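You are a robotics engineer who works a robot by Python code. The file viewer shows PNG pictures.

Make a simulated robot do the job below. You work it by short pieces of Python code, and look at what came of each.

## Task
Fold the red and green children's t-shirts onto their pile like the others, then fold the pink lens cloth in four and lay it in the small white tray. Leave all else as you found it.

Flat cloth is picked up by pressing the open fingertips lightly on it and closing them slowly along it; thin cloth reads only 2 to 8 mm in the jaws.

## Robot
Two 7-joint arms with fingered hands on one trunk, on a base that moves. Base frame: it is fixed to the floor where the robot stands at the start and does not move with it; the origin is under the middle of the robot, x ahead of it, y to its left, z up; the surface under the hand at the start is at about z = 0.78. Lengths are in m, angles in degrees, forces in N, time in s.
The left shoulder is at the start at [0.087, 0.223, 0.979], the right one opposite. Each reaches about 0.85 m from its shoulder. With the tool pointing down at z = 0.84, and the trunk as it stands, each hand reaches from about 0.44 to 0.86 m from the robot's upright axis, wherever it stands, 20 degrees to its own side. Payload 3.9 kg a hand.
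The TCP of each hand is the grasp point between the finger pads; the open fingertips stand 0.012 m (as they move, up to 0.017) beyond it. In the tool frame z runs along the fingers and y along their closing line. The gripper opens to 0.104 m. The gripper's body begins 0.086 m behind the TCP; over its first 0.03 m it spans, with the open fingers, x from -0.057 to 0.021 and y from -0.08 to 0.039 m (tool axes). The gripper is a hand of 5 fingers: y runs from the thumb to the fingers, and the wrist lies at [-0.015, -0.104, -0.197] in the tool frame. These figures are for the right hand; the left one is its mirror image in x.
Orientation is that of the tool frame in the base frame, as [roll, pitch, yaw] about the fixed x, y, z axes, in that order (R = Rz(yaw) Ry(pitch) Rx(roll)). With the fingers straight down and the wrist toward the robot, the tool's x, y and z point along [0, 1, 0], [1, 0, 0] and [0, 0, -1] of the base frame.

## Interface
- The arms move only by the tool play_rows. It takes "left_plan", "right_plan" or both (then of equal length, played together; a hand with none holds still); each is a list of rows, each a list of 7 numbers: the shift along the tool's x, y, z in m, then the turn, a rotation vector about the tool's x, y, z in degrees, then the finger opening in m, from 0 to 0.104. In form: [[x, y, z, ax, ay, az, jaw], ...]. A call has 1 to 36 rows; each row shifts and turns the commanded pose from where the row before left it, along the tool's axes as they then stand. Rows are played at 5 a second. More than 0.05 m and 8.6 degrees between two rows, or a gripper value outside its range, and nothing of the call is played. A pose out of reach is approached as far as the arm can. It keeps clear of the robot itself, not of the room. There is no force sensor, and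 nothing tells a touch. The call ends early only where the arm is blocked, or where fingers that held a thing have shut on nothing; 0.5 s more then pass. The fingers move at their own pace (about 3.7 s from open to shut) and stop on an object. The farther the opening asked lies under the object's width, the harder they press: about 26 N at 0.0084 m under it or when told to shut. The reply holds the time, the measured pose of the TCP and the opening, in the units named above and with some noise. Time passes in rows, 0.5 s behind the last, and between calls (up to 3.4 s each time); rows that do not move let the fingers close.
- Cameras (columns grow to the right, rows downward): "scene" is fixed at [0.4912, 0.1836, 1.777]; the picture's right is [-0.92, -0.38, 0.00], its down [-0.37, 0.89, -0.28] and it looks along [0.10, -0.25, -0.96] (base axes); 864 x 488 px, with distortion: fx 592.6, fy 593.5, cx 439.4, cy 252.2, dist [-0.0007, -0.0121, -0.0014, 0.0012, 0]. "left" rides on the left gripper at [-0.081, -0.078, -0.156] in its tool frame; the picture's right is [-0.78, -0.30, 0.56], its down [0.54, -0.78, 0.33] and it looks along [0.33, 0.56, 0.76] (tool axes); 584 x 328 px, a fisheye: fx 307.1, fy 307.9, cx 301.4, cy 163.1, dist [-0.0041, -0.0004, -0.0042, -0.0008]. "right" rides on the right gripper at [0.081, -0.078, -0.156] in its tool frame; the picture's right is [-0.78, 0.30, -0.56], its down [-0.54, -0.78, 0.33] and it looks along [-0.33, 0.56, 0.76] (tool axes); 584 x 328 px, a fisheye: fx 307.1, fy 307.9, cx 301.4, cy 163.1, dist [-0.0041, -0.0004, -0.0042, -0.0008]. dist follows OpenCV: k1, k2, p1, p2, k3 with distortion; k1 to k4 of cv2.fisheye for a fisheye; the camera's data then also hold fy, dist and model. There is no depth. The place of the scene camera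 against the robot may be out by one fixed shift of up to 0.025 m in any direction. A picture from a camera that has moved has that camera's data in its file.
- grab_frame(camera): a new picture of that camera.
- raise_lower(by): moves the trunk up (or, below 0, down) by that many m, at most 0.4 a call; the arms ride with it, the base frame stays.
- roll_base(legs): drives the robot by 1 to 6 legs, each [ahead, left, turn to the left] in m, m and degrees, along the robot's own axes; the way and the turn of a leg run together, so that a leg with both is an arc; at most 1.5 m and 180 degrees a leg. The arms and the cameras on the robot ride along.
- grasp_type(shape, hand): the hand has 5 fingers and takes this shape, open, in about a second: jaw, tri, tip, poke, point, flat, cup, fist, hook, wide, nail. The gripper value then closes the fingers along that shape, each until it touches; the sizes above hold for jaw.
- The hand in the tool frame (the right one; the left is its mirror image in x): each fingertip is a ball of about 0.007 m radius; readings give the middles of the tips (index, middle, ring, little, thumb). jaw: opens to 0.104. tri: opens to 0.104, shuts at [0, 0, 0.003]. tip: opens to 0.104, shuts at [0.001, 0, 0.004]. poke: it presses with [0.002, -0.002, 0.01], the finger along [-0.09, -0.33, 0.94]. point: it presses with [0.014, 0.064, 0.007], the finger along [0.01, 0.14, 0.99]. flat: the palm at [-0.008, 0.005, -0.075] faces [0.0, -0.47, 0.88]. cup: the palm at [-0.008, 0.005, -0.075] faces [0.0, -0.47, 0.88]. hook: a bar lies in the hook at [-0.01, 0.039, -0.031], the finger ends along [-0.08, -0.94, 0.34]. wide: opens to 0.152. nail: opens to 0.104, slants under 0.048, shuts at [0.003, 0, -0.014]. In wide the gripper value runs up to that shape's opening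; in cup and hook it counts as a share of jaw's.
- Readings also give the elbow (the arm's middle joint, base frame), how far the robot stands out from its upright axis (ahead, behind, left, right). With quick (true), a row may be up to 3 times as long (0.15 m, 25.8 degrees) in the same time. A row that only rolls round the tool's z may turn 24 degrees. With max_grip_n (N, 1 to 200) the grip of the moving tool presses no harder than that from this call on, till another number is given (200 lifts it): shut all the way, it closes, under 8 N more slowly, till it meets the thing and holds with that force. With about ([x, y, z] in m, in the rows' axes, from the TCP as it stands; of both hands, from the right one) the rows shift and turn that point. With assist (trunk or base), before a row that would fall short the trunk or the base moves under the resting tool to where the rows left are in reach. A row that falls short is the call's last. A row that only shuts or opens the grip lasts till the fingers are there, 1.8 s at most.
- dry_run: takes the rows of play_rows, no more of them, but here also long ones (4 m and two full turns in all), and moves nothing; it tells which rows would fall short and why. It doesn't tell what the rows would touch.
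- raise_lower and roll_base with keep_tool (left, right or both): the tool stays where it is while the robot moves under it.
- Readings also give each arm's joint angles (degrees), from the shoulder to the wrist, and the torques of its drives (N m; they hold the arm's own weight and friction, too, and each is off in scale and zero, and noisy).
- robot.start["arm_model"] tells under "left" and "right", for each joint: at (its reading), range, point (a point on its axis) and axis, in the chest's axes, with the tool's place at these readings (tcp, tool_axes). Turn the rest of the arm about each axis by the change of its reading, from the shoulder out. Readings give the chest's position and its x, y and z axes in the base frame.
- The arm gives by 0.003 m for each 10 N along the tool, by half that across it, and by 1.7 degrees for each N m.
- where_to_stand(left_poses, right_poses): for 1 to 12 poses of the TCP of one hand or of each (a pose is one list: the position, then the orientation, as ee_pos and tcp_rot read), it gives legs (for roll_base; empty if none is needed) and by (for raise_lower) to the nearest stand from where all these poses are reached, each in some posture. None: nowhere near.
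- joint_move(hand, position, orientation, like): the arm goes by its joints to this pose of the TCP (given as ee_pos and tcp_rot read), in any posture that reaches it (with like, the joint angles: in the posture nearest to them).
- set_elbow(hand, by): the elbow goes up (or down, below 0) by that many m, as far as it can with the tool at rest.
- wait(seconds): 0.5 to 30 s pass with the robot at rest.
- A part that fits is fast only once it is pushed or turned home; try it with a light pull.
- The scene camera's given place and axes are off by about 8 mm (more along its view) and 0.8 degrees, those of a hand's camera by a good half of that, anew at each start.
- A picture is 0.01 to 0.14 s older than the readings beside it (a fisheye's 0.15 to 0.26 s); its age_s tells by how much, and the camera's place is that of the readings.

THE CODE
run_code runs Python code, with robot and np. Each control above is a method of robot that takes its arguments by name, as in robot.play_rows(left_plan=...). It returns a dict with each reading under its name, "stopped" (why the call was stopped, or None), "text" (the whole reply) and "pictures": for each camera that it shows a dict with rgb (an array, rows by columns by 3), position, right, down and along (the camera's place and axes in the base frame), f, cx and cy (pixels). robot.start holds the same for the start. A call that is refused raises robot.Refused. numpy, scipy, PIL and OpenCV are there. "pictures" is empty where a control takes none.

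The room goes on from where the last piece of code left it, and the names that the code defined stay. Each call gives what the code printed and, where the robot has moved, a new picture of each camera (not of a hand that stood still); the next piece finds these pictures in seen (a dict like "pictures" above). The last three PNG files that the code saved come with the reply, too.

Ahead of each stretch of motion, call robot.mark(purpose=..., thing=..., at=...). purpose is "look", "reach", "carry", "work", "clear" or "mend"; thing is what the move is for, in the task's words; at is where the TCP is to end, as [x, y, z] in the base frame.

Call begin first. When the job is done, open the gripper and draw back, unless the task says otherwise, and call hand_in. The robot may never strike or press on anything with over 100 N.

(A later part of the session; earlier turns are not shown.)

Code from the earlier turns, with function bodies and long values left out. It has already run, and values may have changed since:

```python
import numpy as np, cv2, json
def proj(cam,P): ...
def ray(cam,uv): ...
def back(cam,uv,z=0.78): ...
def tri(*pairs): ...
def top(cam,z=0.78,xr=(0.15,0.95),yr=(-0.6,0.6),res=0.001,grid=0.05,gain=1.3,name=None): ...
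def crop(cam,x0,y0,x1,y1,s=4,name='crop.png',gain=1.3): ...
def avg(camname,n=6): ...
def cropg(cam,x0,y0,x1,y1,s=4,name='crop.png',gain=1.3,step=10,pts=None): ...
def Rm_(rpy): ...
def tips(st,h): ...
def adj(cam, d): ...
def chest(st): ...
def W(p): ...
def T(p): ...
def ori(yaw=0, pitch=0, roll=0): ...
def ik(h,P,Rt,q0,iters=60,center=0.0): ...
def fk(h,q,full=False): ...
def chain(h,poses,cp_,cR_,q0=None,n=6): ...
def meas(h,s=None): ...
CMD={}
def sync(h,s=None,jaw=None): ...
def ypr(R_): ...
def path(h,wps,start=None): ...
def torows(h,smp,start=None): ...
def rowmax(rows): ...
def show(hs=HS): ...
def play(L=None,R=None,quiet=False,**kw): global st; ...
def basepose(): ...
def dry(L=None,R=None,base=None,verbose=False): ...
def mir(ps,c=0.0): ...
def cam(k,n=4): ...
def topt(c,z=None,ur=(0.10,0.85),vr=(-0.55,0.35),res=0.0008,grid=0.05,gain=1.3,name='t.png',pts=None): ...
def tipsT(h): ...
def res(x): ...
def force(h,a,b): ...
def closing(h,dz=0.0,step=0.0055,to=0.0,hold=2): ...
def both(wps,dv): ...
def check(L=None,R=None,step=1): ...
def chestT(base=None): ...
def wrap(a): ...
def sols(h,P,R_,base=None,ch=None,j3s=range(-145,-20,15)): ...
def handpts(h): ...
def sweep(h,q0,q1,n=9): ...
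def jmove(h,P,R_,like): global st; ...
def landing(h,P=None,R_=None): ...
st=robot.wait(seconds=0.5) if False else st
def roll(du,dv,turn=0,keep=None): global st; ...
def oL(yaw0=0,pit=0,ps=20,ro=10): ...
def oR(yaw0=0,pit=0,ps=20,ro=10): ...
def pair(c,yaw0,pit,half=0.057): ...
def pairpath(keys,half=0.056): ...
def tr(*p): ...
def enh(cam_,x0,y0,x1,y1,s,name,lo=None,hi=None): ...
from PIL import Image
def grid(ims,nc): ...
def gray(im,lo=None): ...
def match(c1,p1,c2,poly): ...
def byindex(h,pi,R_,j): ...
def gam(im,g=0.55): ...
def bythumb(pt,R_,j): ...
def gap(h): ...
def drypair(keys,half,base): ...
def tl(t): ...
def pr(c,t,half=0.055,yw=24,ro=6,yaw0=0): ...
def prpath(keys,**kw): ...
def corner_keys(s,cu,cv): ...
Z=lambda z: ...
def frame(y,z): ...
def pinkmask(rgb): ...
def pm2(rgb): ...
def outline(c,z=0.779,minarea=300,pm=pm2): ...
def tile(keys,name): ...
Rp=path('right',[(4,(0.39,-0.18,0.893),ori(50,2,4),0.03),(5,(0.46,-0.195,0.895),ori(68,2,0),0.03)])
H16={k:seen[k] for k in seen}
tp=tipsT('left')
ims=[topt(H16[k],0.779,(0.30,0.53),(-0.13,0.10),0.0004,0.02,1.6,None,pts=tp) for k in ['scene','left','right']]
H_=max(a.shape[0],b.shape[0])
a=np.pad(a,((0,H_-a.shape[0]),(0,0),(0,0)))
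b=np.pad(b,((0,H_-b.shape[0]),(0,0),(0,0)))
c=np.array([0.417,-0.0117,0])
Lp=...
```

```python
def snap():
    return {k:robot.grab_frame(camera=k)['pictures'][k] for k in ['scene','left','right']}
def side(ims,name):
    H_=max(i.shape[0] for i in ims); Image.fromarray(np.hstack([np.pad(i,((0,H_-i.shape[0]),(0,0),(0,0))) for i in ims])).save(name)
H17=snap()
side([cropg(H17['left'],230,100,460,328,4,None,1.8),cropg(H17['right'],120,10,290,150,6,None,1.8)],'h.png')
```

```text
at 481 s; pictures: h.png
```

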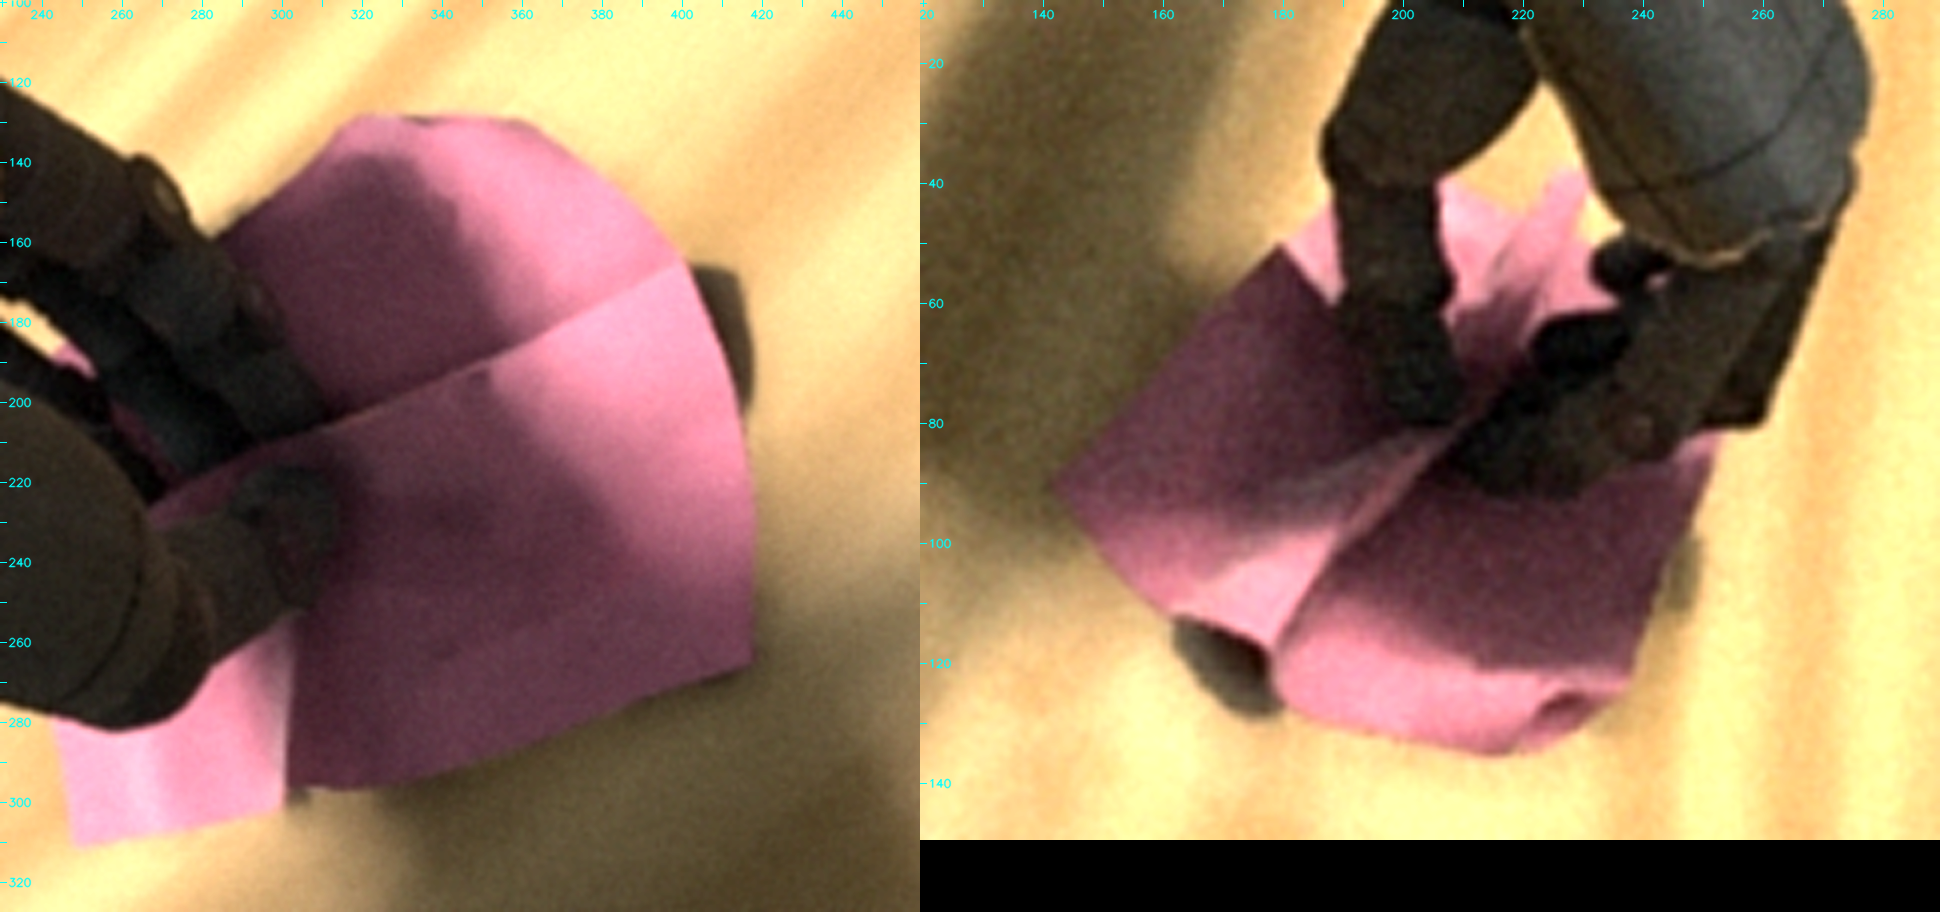

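```python
tp=tipsT('left')
ims=[topt(H17[k],0.779,(0.30,0.53),(-0.13,0.10),0.0004,0.02,1.6,None,pts=tp) for k in ['scene','left','right']]
Image.fromarray(np.hstack(ims)).save('t.png')
cropg(H17['scene'],460,290,590,410,7,'c.png',1.5)
```

```text
at 481 s; pictures: t.png, c.png
```

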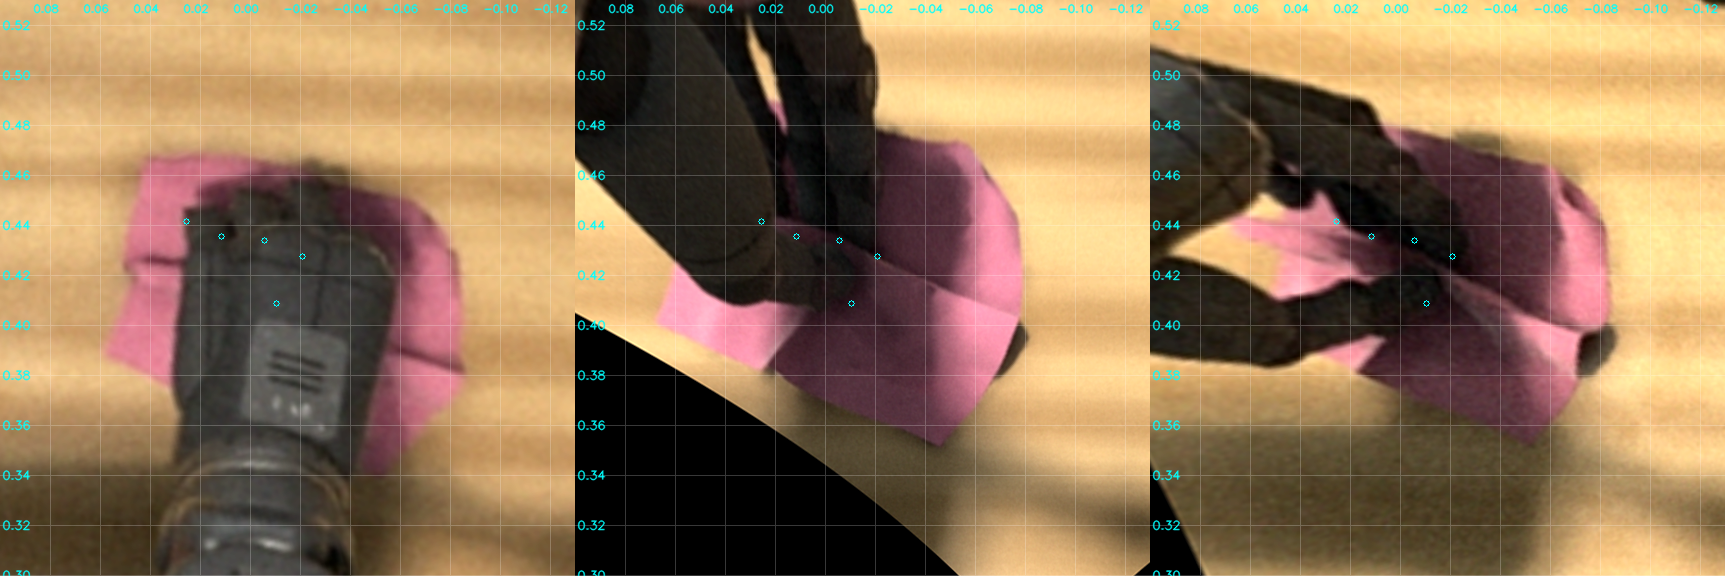

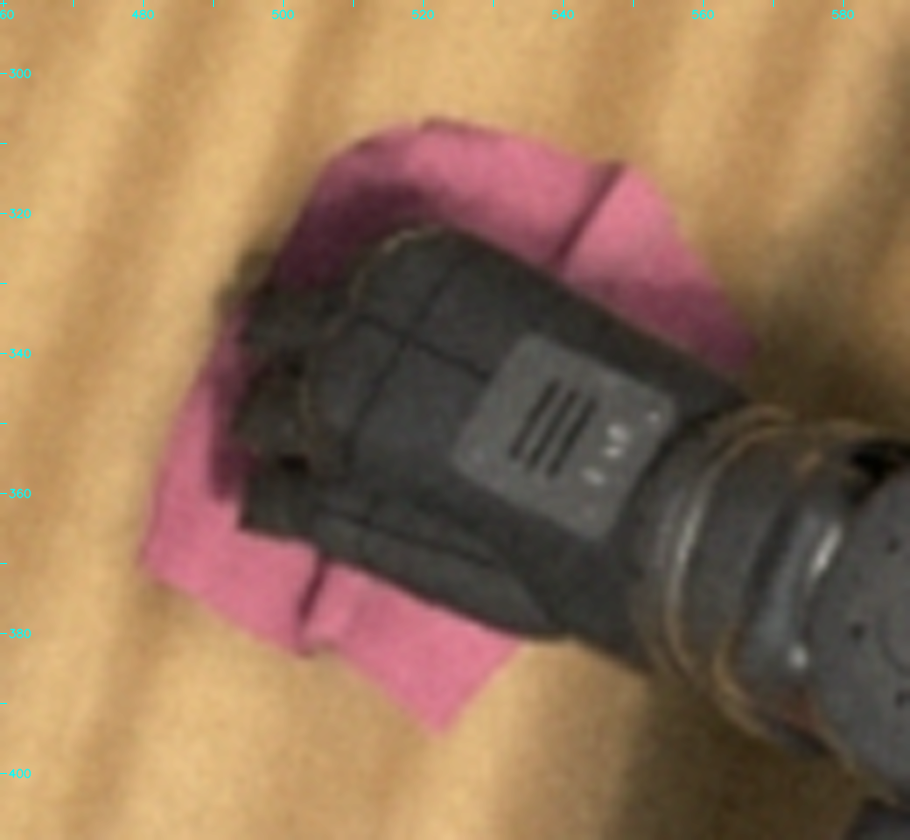

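```python
Lp=path('left',[(5,c+[0,0,0.7885],ori(-15,3.5,0),0.0),(2,None,None,None)])
play(Lp,max_grip_n=12); print(gap('left')[0])
g=gap('left')[0]
if st['left_opening']>0.004:
    robot.mark(purpose='work',thing='pink lens cloth',at=W([0.45,0.005,0.868]).tolist())
    Lp=path('left',[(4,c+[0.001,0,0.808],ori(-15,5,0),0.0),(7,(0.45,0.005,0.868),ori(-11,20,0),0.0)])
    play(Lp); print(gap('left')[0])
```

```text
left pos [ 0.4165 -0.0117  0.7906] ypr [-15.2   3.1   0.1] err mm [-0.5 -0.   2.1] open 0.0098 q [ 53  33 -91 116  12 -76  82] elbow [0.29 0.33 1.02]
t 482.8 stopped None chest [-0.0012, -0.0281, 1.201]
[0.0145 0.0183]
left pos [0.4502 0.0058 0.8693] ypr [-11.2  20.   -0.1] err mm [0.2 0.8 1.3] open 0.0072 q [ 55  38 -90 125  -3 -82  87] elbow [0.29 0.36 1.04]
t 485.5 stopped None chest [-0.0012, -0.028, 1.2015]
[0.013  0.0162]
at 486 s; pictures: scene, left
```

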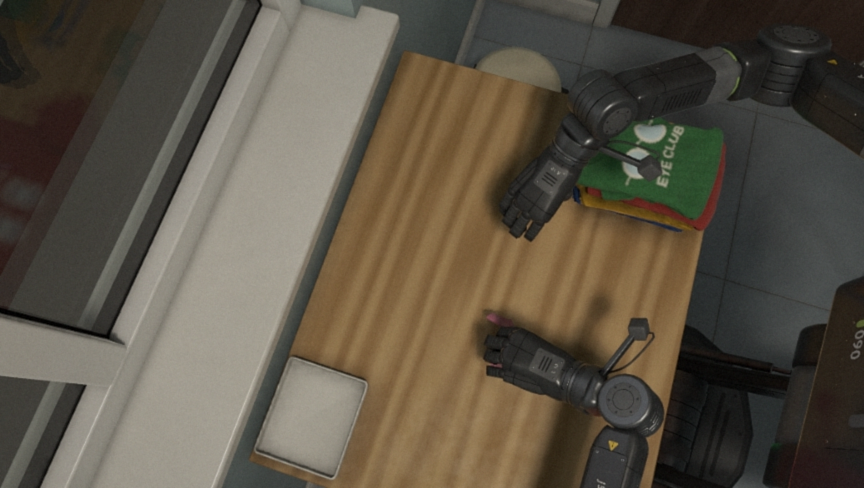

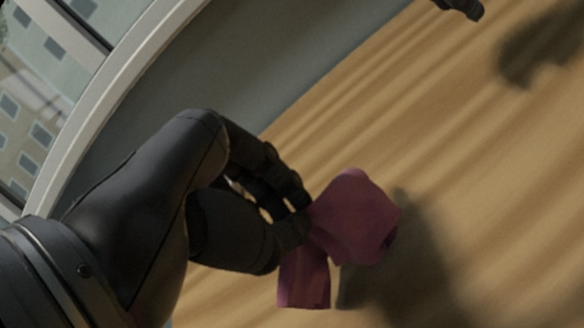

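```python
H18=snap()
side([cropg(H18['left'],230,130,440,328,4,None,2.2),cropg(H18['right'],170,0,340,130,6,None,2.0)],'h.png')
Image.fromarray(gam(H18['right']['rgb'],0.7)).resize((1168,656)).save('r.png')
```

```text
at 486 s; pictures: h.png, r.png
```

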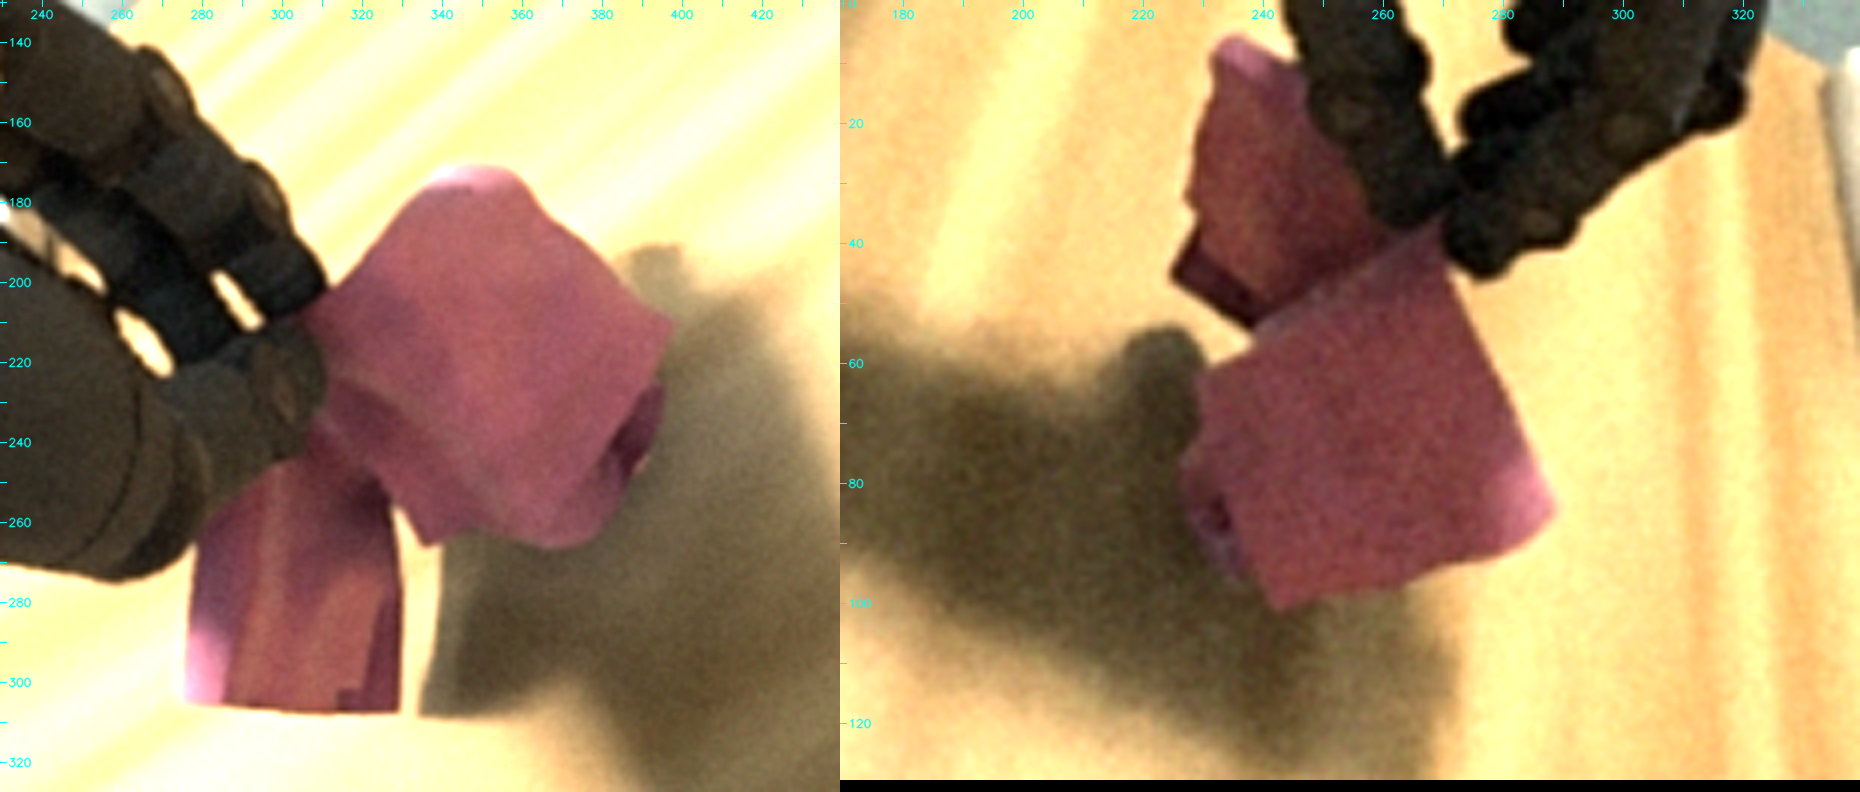

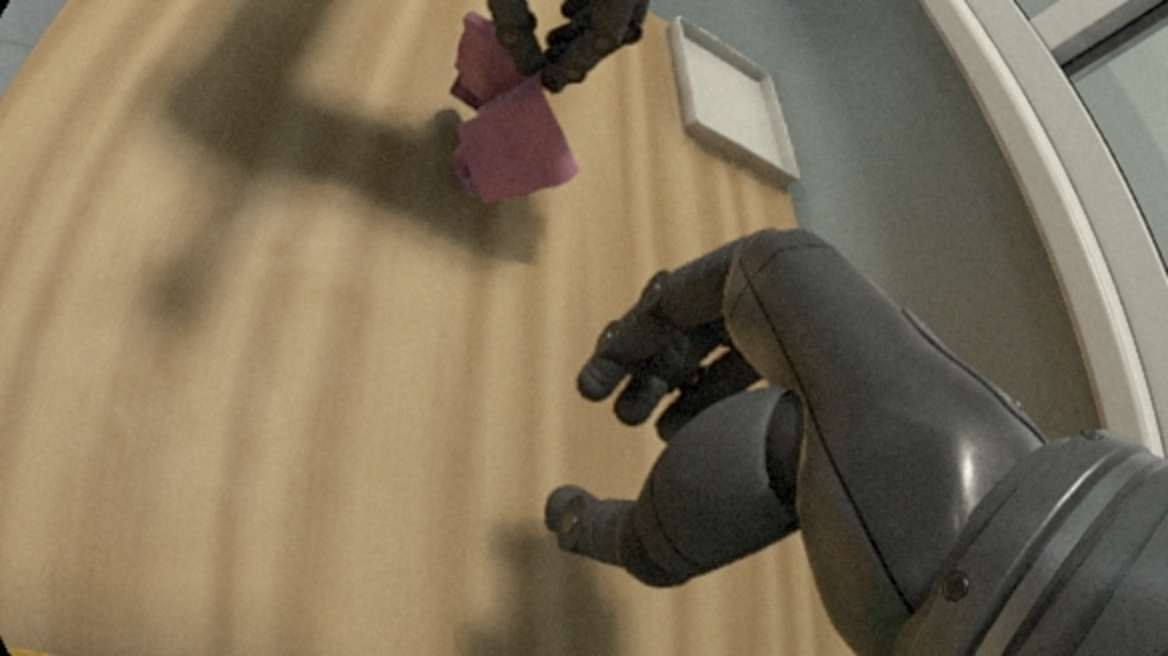

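```python
L_,R_=H18['left'],H18['right']
for nm,a,b in [('foldR',(350,171),(288,85)),('A',(397,209),(243,101)),('mid',(337,265),(229,63)),('foldL',(277,304),(235,6)),('B',(330,307),(225,45)),('D',(388,240),(232,85)),('B2',(314,303),(228,34))]:
    print(nm,np.round(tr((L_,a),(R_,b)),4))
print(np.round(tipsT('left'),4))
cropg(H18['scene'],460,290,590,410,7,'c.png',1.6)
```

```text
[ 0.4949 -0.0325  0.8371] [[1.4, 0.8], [1.0, -0.6]]
foldR [ 0.4949 -0.0325  0.8371]
[ 0.4617 -0.0429  0.8024] [[3.5, 2.0], [2.7, -1.2]]
A [ 0.4617 -0.0429  0.8024]
[0.448  0.0161 0.799 ] [[12.9, 5.9], [8.2, -5.0]]
mid [0.448  0.0161 0.799 ]
[0.4233 0.0553 0.843 ] [[4.8, 2.6], [2.8, -1.7]]
foldL [0.4233 0.0553 0.843 ]
[0.4371 0.0486 0.7842] [[2.3, 1.4], [1.7, -0.8]]
B [0.4371 0.0486 0.7842]
[ 0.4483 -0.0228  0.7973] [[2.6, 1.5], [2.0, -0.8]]
D [ 0.4483 -0.0228  0.7973]
[0.4336 0.049  0.8047] [[4.5, 2.6], [3.0, -1.5]]
B2 [0.4336 0.049  0.8047]
[[ 0.459  -0.002   0.8692]
 [ 0.4609  0.0143  0.8704]
 [ 0.4617  0.0326  0.8699]
 [ 0.4619  0.0472  0.8833]
 [ 0.4479  0.0048  0.8686]]
at 486 s; pictures: c.png
```

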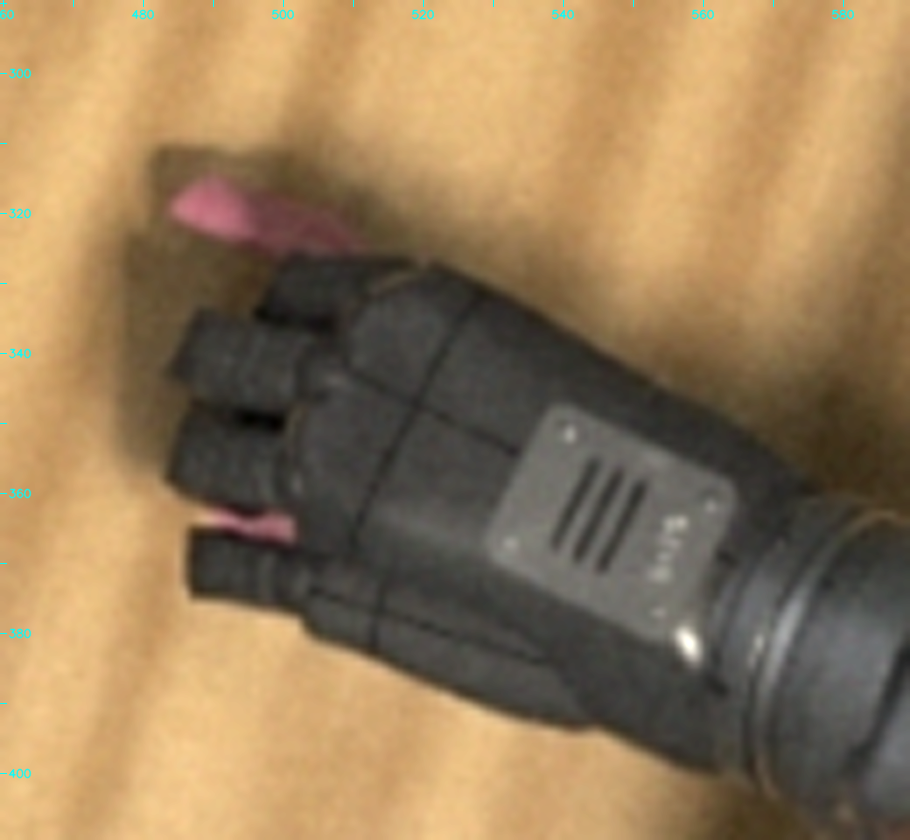

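```python
robot.mark(purpose='work',thing='pink lens cloth',at=W([0.45,0.005,0.84]).tolist())
Lp=path('left',[(6,(0.448,0.005,0.84),ori(-8,22,0),0.0)])
play(Lp); print(gap('left')[0])
```

```text
left pos [0.4476 0.0055 0.8405] ypr [-8.1 21.7 -0.1] err mm [-0.4  0.5  0.5] open 0.0072 q [ 51  35 -92 121 -10 -83  90] elbow [0.28 0.35 1.02]
t 488.0 stopped None chest [-0.0012, -0.0281, 1.2015]
[0.013  0.0162]
at 488 s; pictures: scene, left
```

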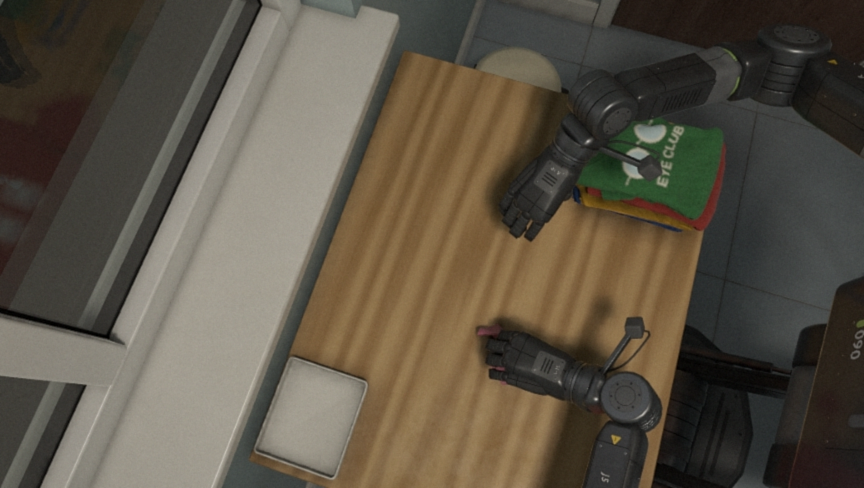

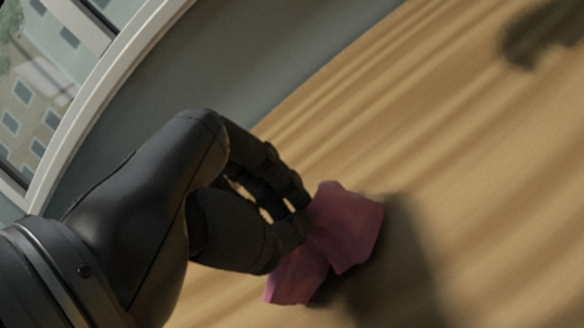

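```python
H19=snap()
side([cropg(H19['left'],230,130,440,328,4,None,2.0),cropg(H19['right'],170,10,340,140,6,None,1.9)],'h.png')
```

```text
at 489 s; pictures: h.png
```

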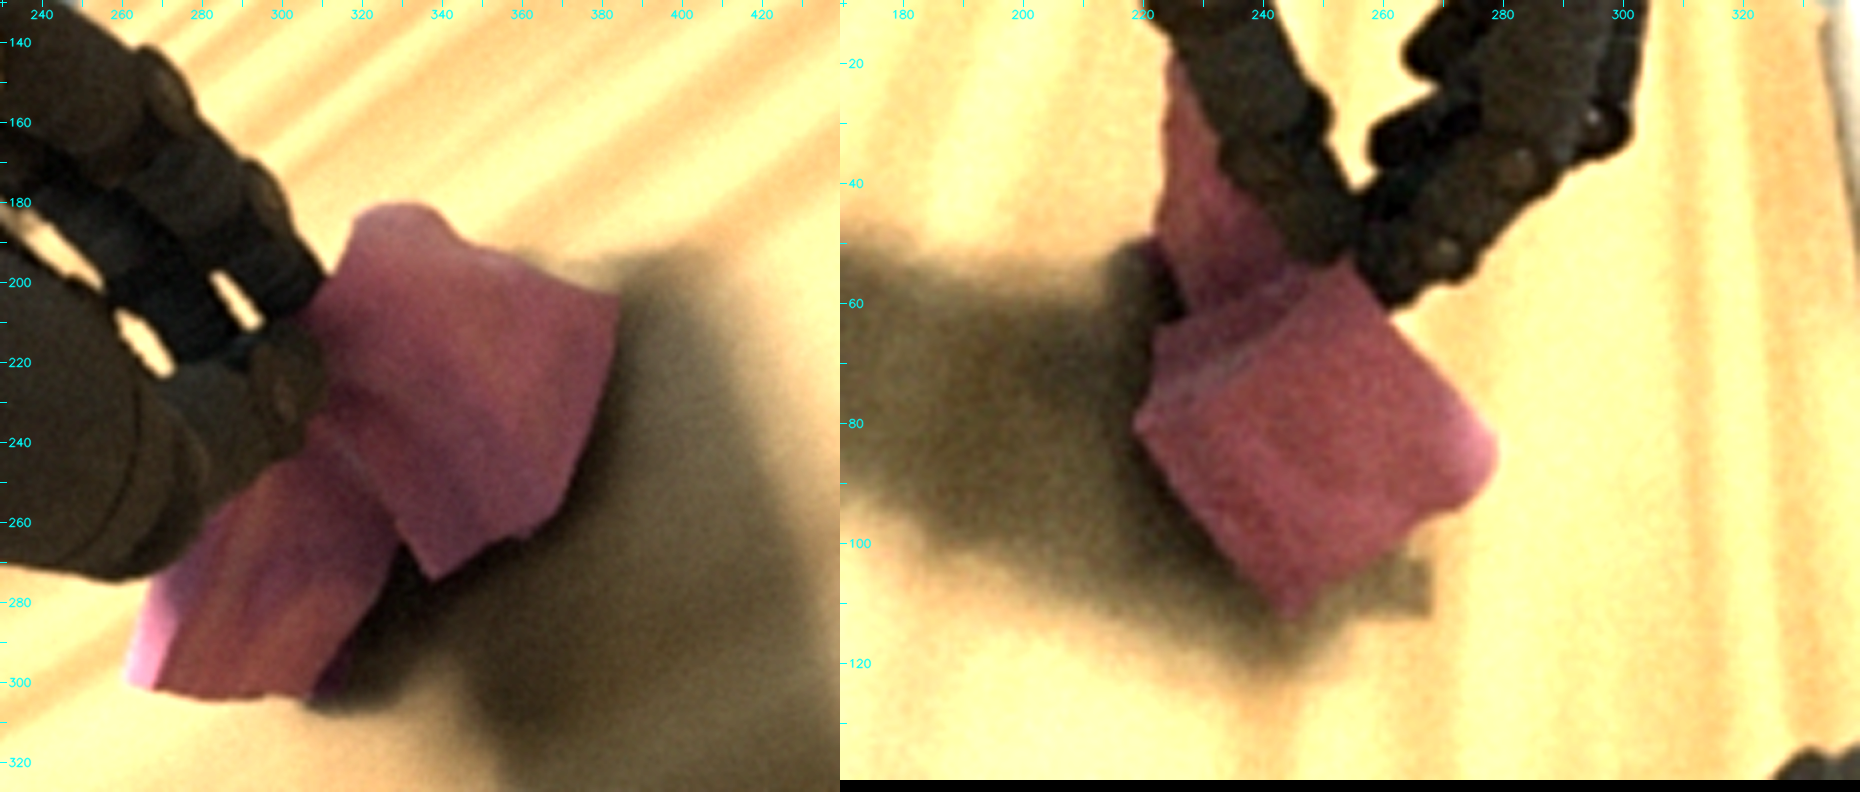

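```python
L_,R_=H19['left'],H19['right']
for nm,a,b in [('foldR',(330,181),(279,85)),('A',(384,204),(245,113)),('k',(368,258),(218,80)),('mid',(338,274),(222,64)),('foldL',(261,300),(224,17)),('B',(308,304),(222,47))]:
    print(nm,np.round(tr((L_,a),(R_,b)),4))
for nm,cam_,p in [('B',L_,(308,304)),('B2',L_,(330,268)),('mid',L_,(338,274)),('k',L_,(368,258)),('A',L_,(384,204)),('A',R_,(245,113)),('k',R_,(218,80)),('mid',R_,(222,64))]:
    print(nm,[np.round(T(np.ravel(back(cam_,p,z))),3) for z in (0.78,0.79,0.80)])
print(np.round(tipsT('left'),4))
cropg(H19['scene'],460,290,590,410,7,'c.png',1.6)
```

```text
[ 0.4991 -0.0126  0.8117] [[1.6, 0.6], [0.9, -0.7]]
foldR [ 0.4991 -0.0126  0.8117]
[ 0.4771 -0.0361  0.7741] [[3.7, 1.6], [2.4, -1.6]]
A [ 0.4771 -0.0361  0.7741]
[ 0.4365 -0.0071  0.7811] [[4.0, 1.9], [2.3, -1.5]]
k [ 0.4365 -0.0071  0.7811]
[0.438  0.0179 0.783 ] [[4.1, 1.9], [2.3, -1.6]]
mid [0.438  0.0179 0.783 ]
[0.4181 0.0543 0.8254] [[7.9, 2.7], [3.2, -3.3]]
foldL [0.4181 0.0543 0.8254]
[0.4366 0.0557 0.7731] [[2.9, 1.3], [1.5, -1.1]]
B [0.4366 0.0557 0.7731]
B [array([0.434, 0.054, 0.78 ]), array([0.427, 0.048, 0.79 ]), array([0.42 , 0.041, 0.8  ])]
B2 [array([0.453, 0.027, 0.78 ]), array([0.445, 0.022, 0.79 ]), array([0.437, 0.017, 0.8  ])]
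mid [array([0.444, 0.022, 0.78 ]), array([0.436, 0.017, 0.79 ]), array([0.428, 0.013, 0.8  ])]
k [array([ 0.441, -0.005,  0.78 ]), array([ 0.433, -0.008,  0.79 ]), array([ 0.426, -0.011,  0.8  ])]
A [array([ 0.475, -0.035,  0.78 ]), array([ 0.466, -0.036,  0.79 ]), array([ 0.457, -0.037,  0.8  ])]
A [array([ 0.472, -0.044,  0.78 ]), array([ 0.467, -0.051,  0.79 ]), array([ 0.463, -0.058,  0.8  ])]
k [array([ 0.434, -0.009,  0.78 ]), array([ 0.431, -0.018,  0.79 ]), array([ 0.428, -0.027,  0.8  ])]
mid [array([0.436, 0.017, 0.78 ]), array([0.433, 0.007, 0.79 ]), array([ 0.43 , -0.002,  0.8  ])]
[[ 0.4568 -0.0018  0.8407]
 [ 0.4578  0.0146  0.8418]
 [ 0.4576  0.0329  0.8412]
 [ 0.4566  0.0476  0.8546]
 [ 0.4454  0.0044  0.8397]]
at 489 s; pictures: c.png
```

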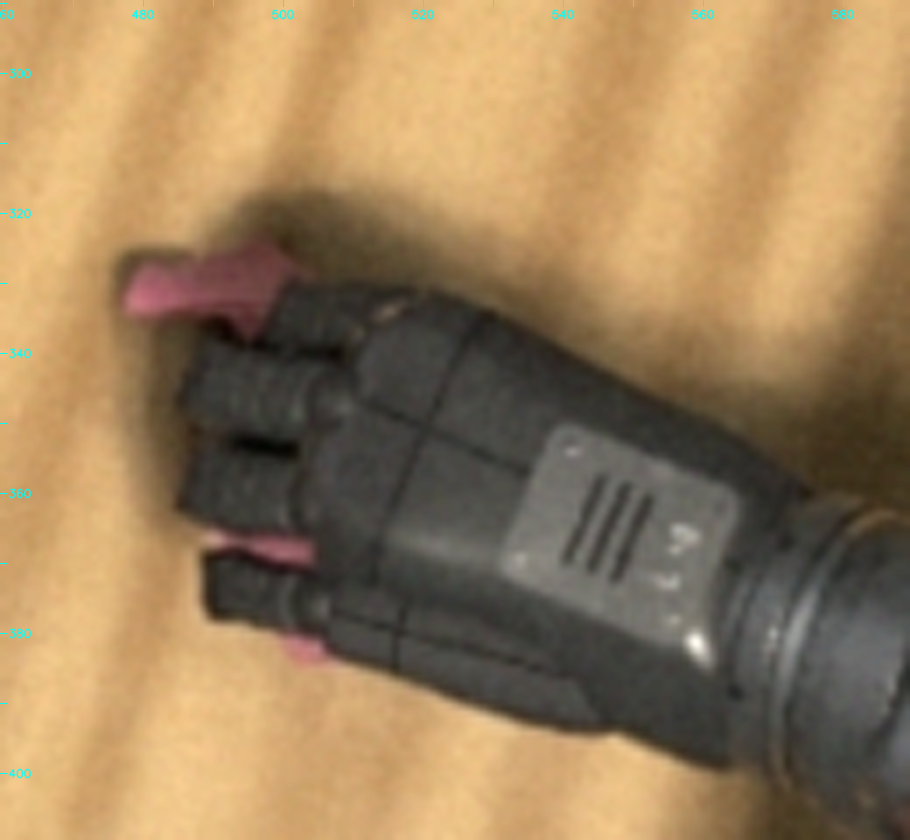

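```python
d=np.array([np.cos(np.radians(-160)),np.sin(np.radians(-160)),0]); p0=np.array([0.448,0.005,0])
robot.mark(purpose='work',thing='pink lens cloth',at=W(p0+0.068*d+[0,0,0.797]).tolist())
Lp=path('left',[(4,p0+0.028*d+[0,0,0.836],ori(-10,22,0),0.0),(4,p0+0.054*d+[0,0,0.818],ori(-12,22,0),0.0),(5,p0+0.068*d+[0,0,0.797],ori(-14,22,0),0.0)])
if check(Lp): play(Lp); print(gap('left')[0])
```

```text
dry: every row is in reach
left pos [ 0.3837 -0.0178  0.798 ] ypr [-13.9  21.7   0. ] err mm [-0.4  0.4  1. ] open 0.0072 q [ 45  33 -99 122 -21 -84  93] elbow [0.26 0.33 0.99]
t 491.9 stopped None chest [-0.0014, -0.0281, 1.2005]
[0.013  0.0162]
at 492 s; pictures: scene, left
```

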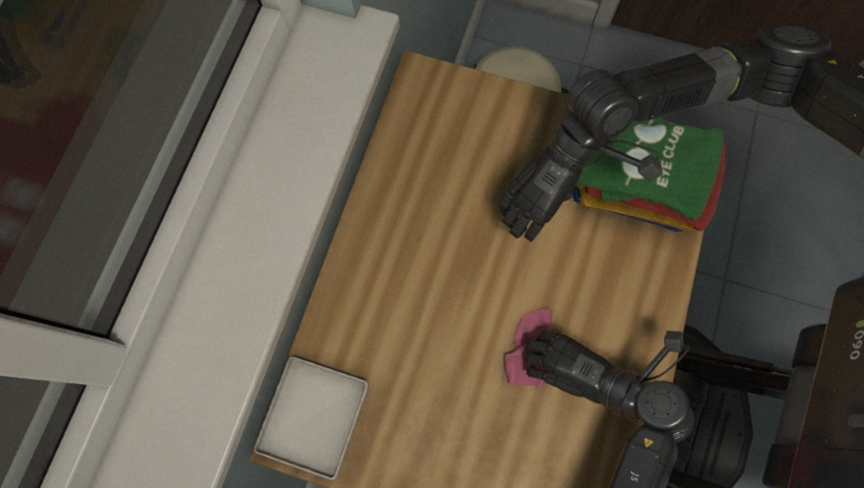

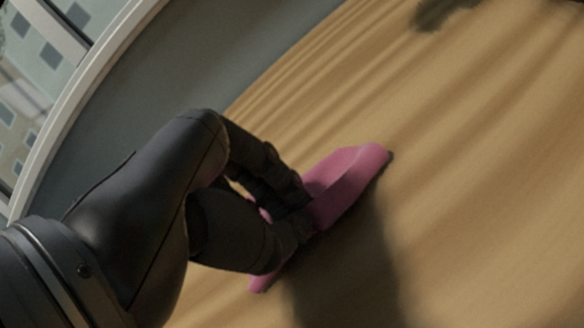

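```python
H20=snap()
side([cropg(H20['left'],230,120,420,310,4,None,1.7),cropg(H20['right'],120,10,290,140,6,None,1.6)],'h.png')
cropg(H20['scene'],470,290,600,410,7,'c.png',1.5)
tp=tipsT('left')
ims=[topt(H20[k],0.783,(0.32,0.50),(-0.11,0.09),0.00035,0.02,1.5,None,pts=tp) for k in ['scene','left','right']]
Image.fromarray(np.hstack(ims)).save('t.png')
```

```text
at 496 s; pictures: h.png, c.png, t.png
```

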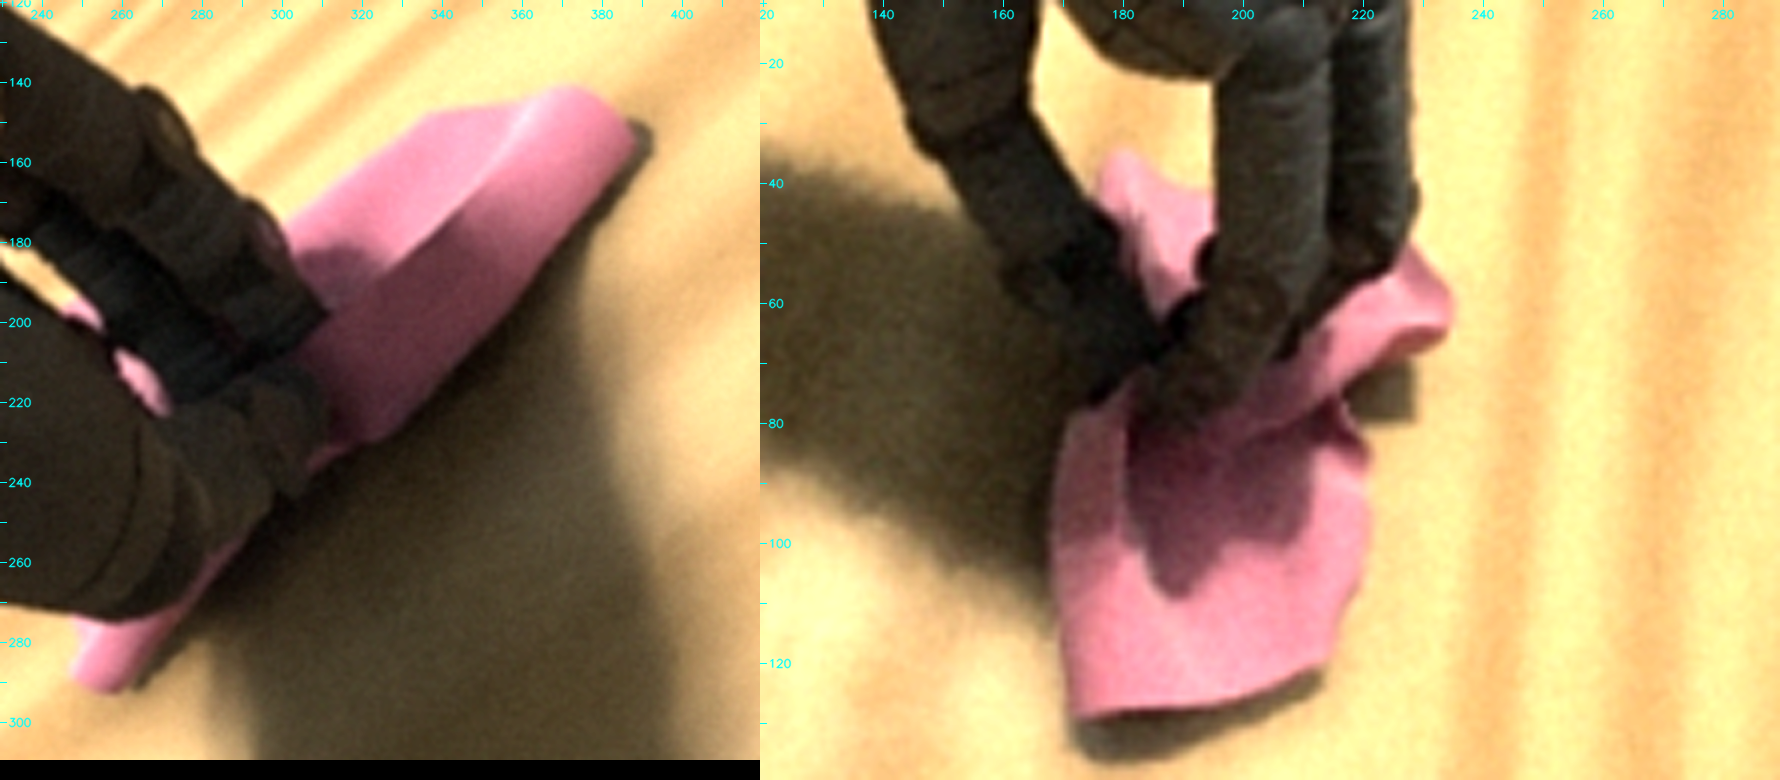

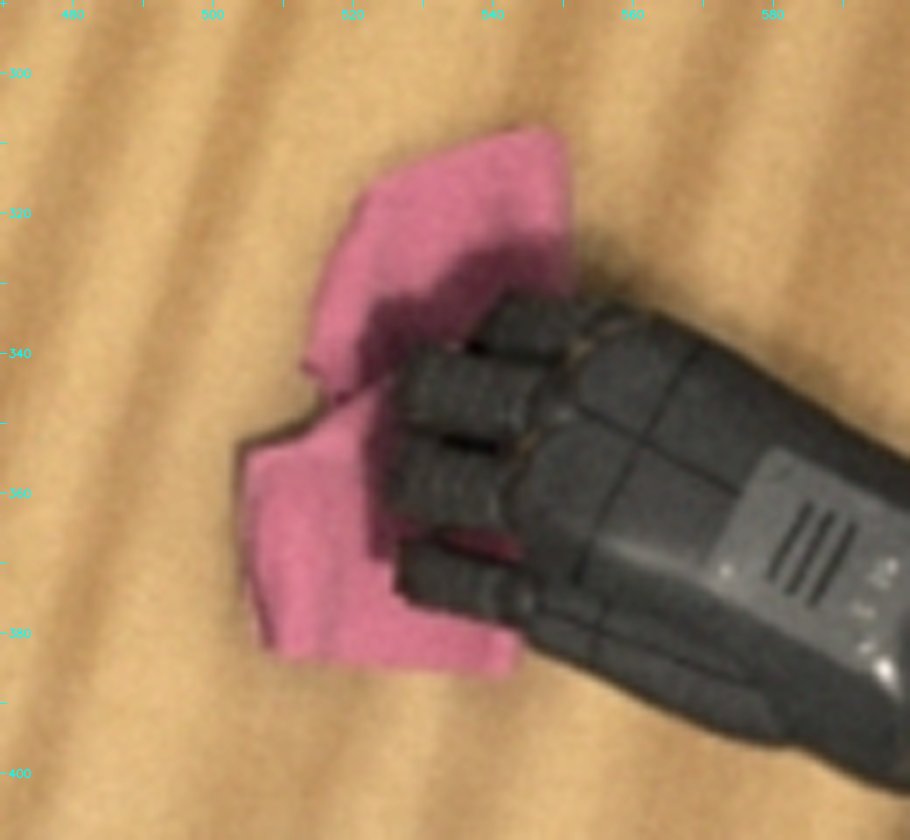

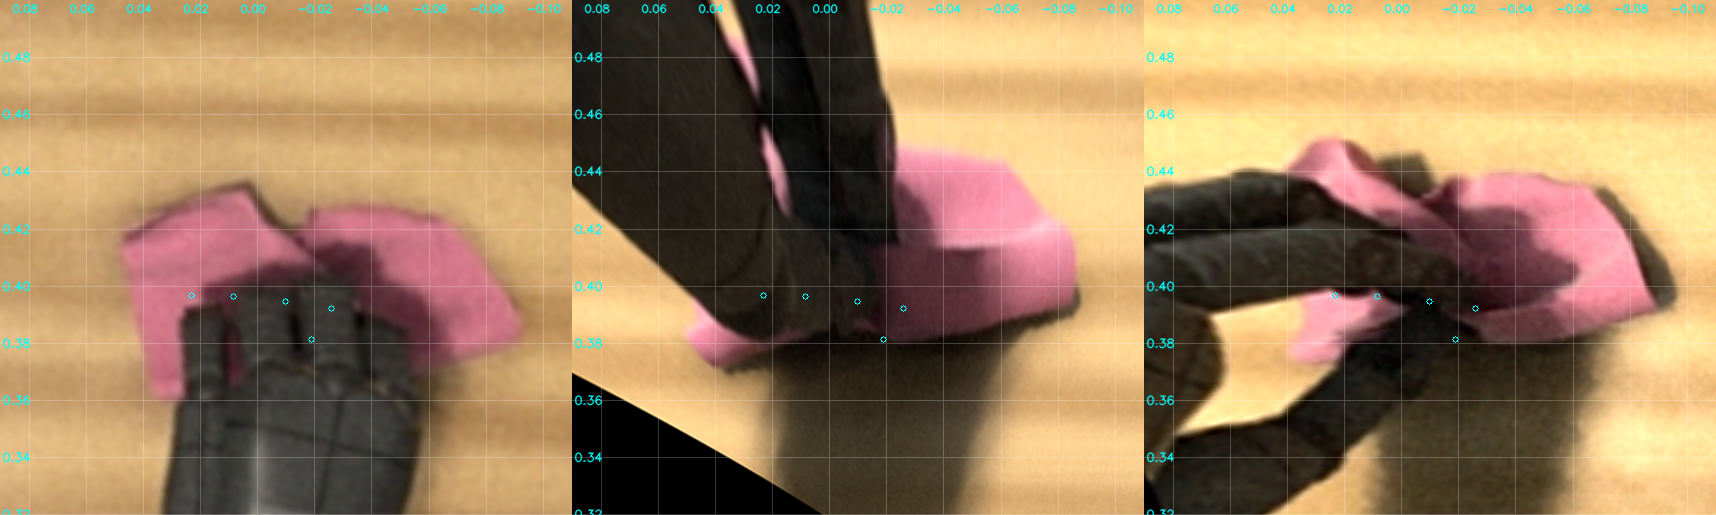

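```python
robot.mark(purpose='clear',thing='pink lens cloth',at=W([0.39,0.02,0.86]).tolist())
p1=CMD['left'][0].copy(); R1=CMD['left'][1]; fw=np.array([np.cos(np.radians(-14)),np.sin(np.radians(-14)),0])
Lp=path('left',[(2,p1+[0,0,-0.002],R1,0.0),(3,p1-0.004*fw+[0,0,-0.002],ori(-14,20,0),0.016),(4,p1-0.012*fw+[0,0,-0.001],ori(-14,18,0),0.032),(4,p1-0.014*fw+[0,0,0.03],ori(-16,14,0),0.036),(7,(0.39,0.02,0.86),ori(-55,3,0),0.05)])
if check(Lp): play(Lp)
```

```text
dry: every row is in reach
left pos [0.3901 0.0205 0.8607] ypr [-55.1   2.9   0.1] err mm [0.1 0.5 0.7] open 0.0491 q [  75   50 -103  125   39  -43   44] elbow [0.29 0.41 1.14]
t 500.9 stopped None chest [-0.0011, -0.0277, 1.2016]
at 501 s; pictures: scene, left
```

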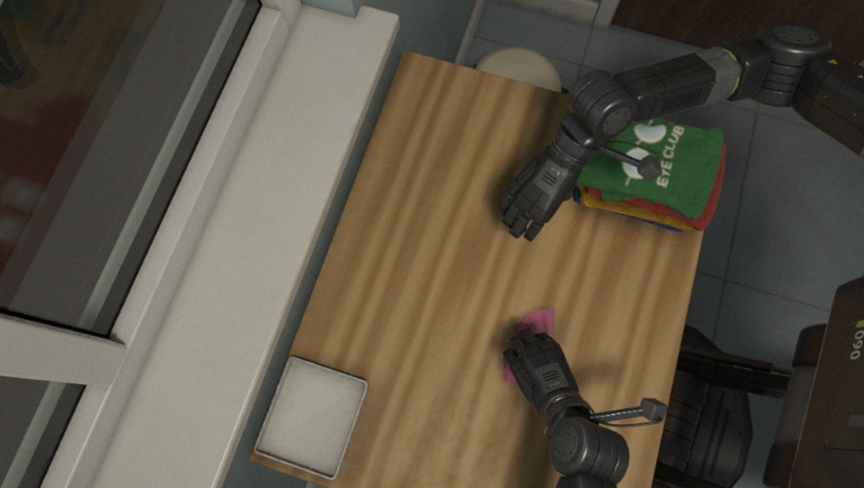

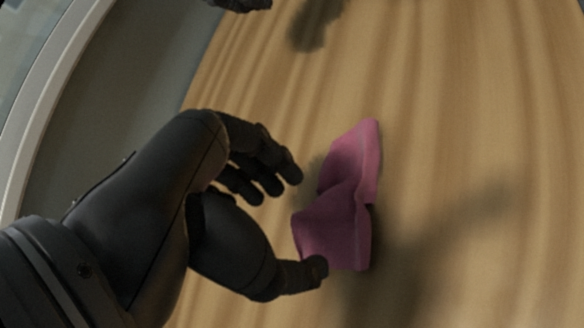

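```python
H21=snap()
side([cropg(H21['left'],270,105,400,290,5,None,1.9),cropg(H21['right'],140,25,260,145,7,None,1.9)],'h.png')
ims=[topt(H21[k],0.785,(0.32,0.50),(-0.11,0.09),0.00035,0.02,1.7,None) for k in ['scene','left','right']]
Image.fromarray(np.hstack(ims)).save('t.png')
Image.fromarray(gam(H21['right']['rgb'],0.7)).resize((1168,656)).save('r.png')
```

```text
at 501 s; pictures: h.png, t.png, r.png
```

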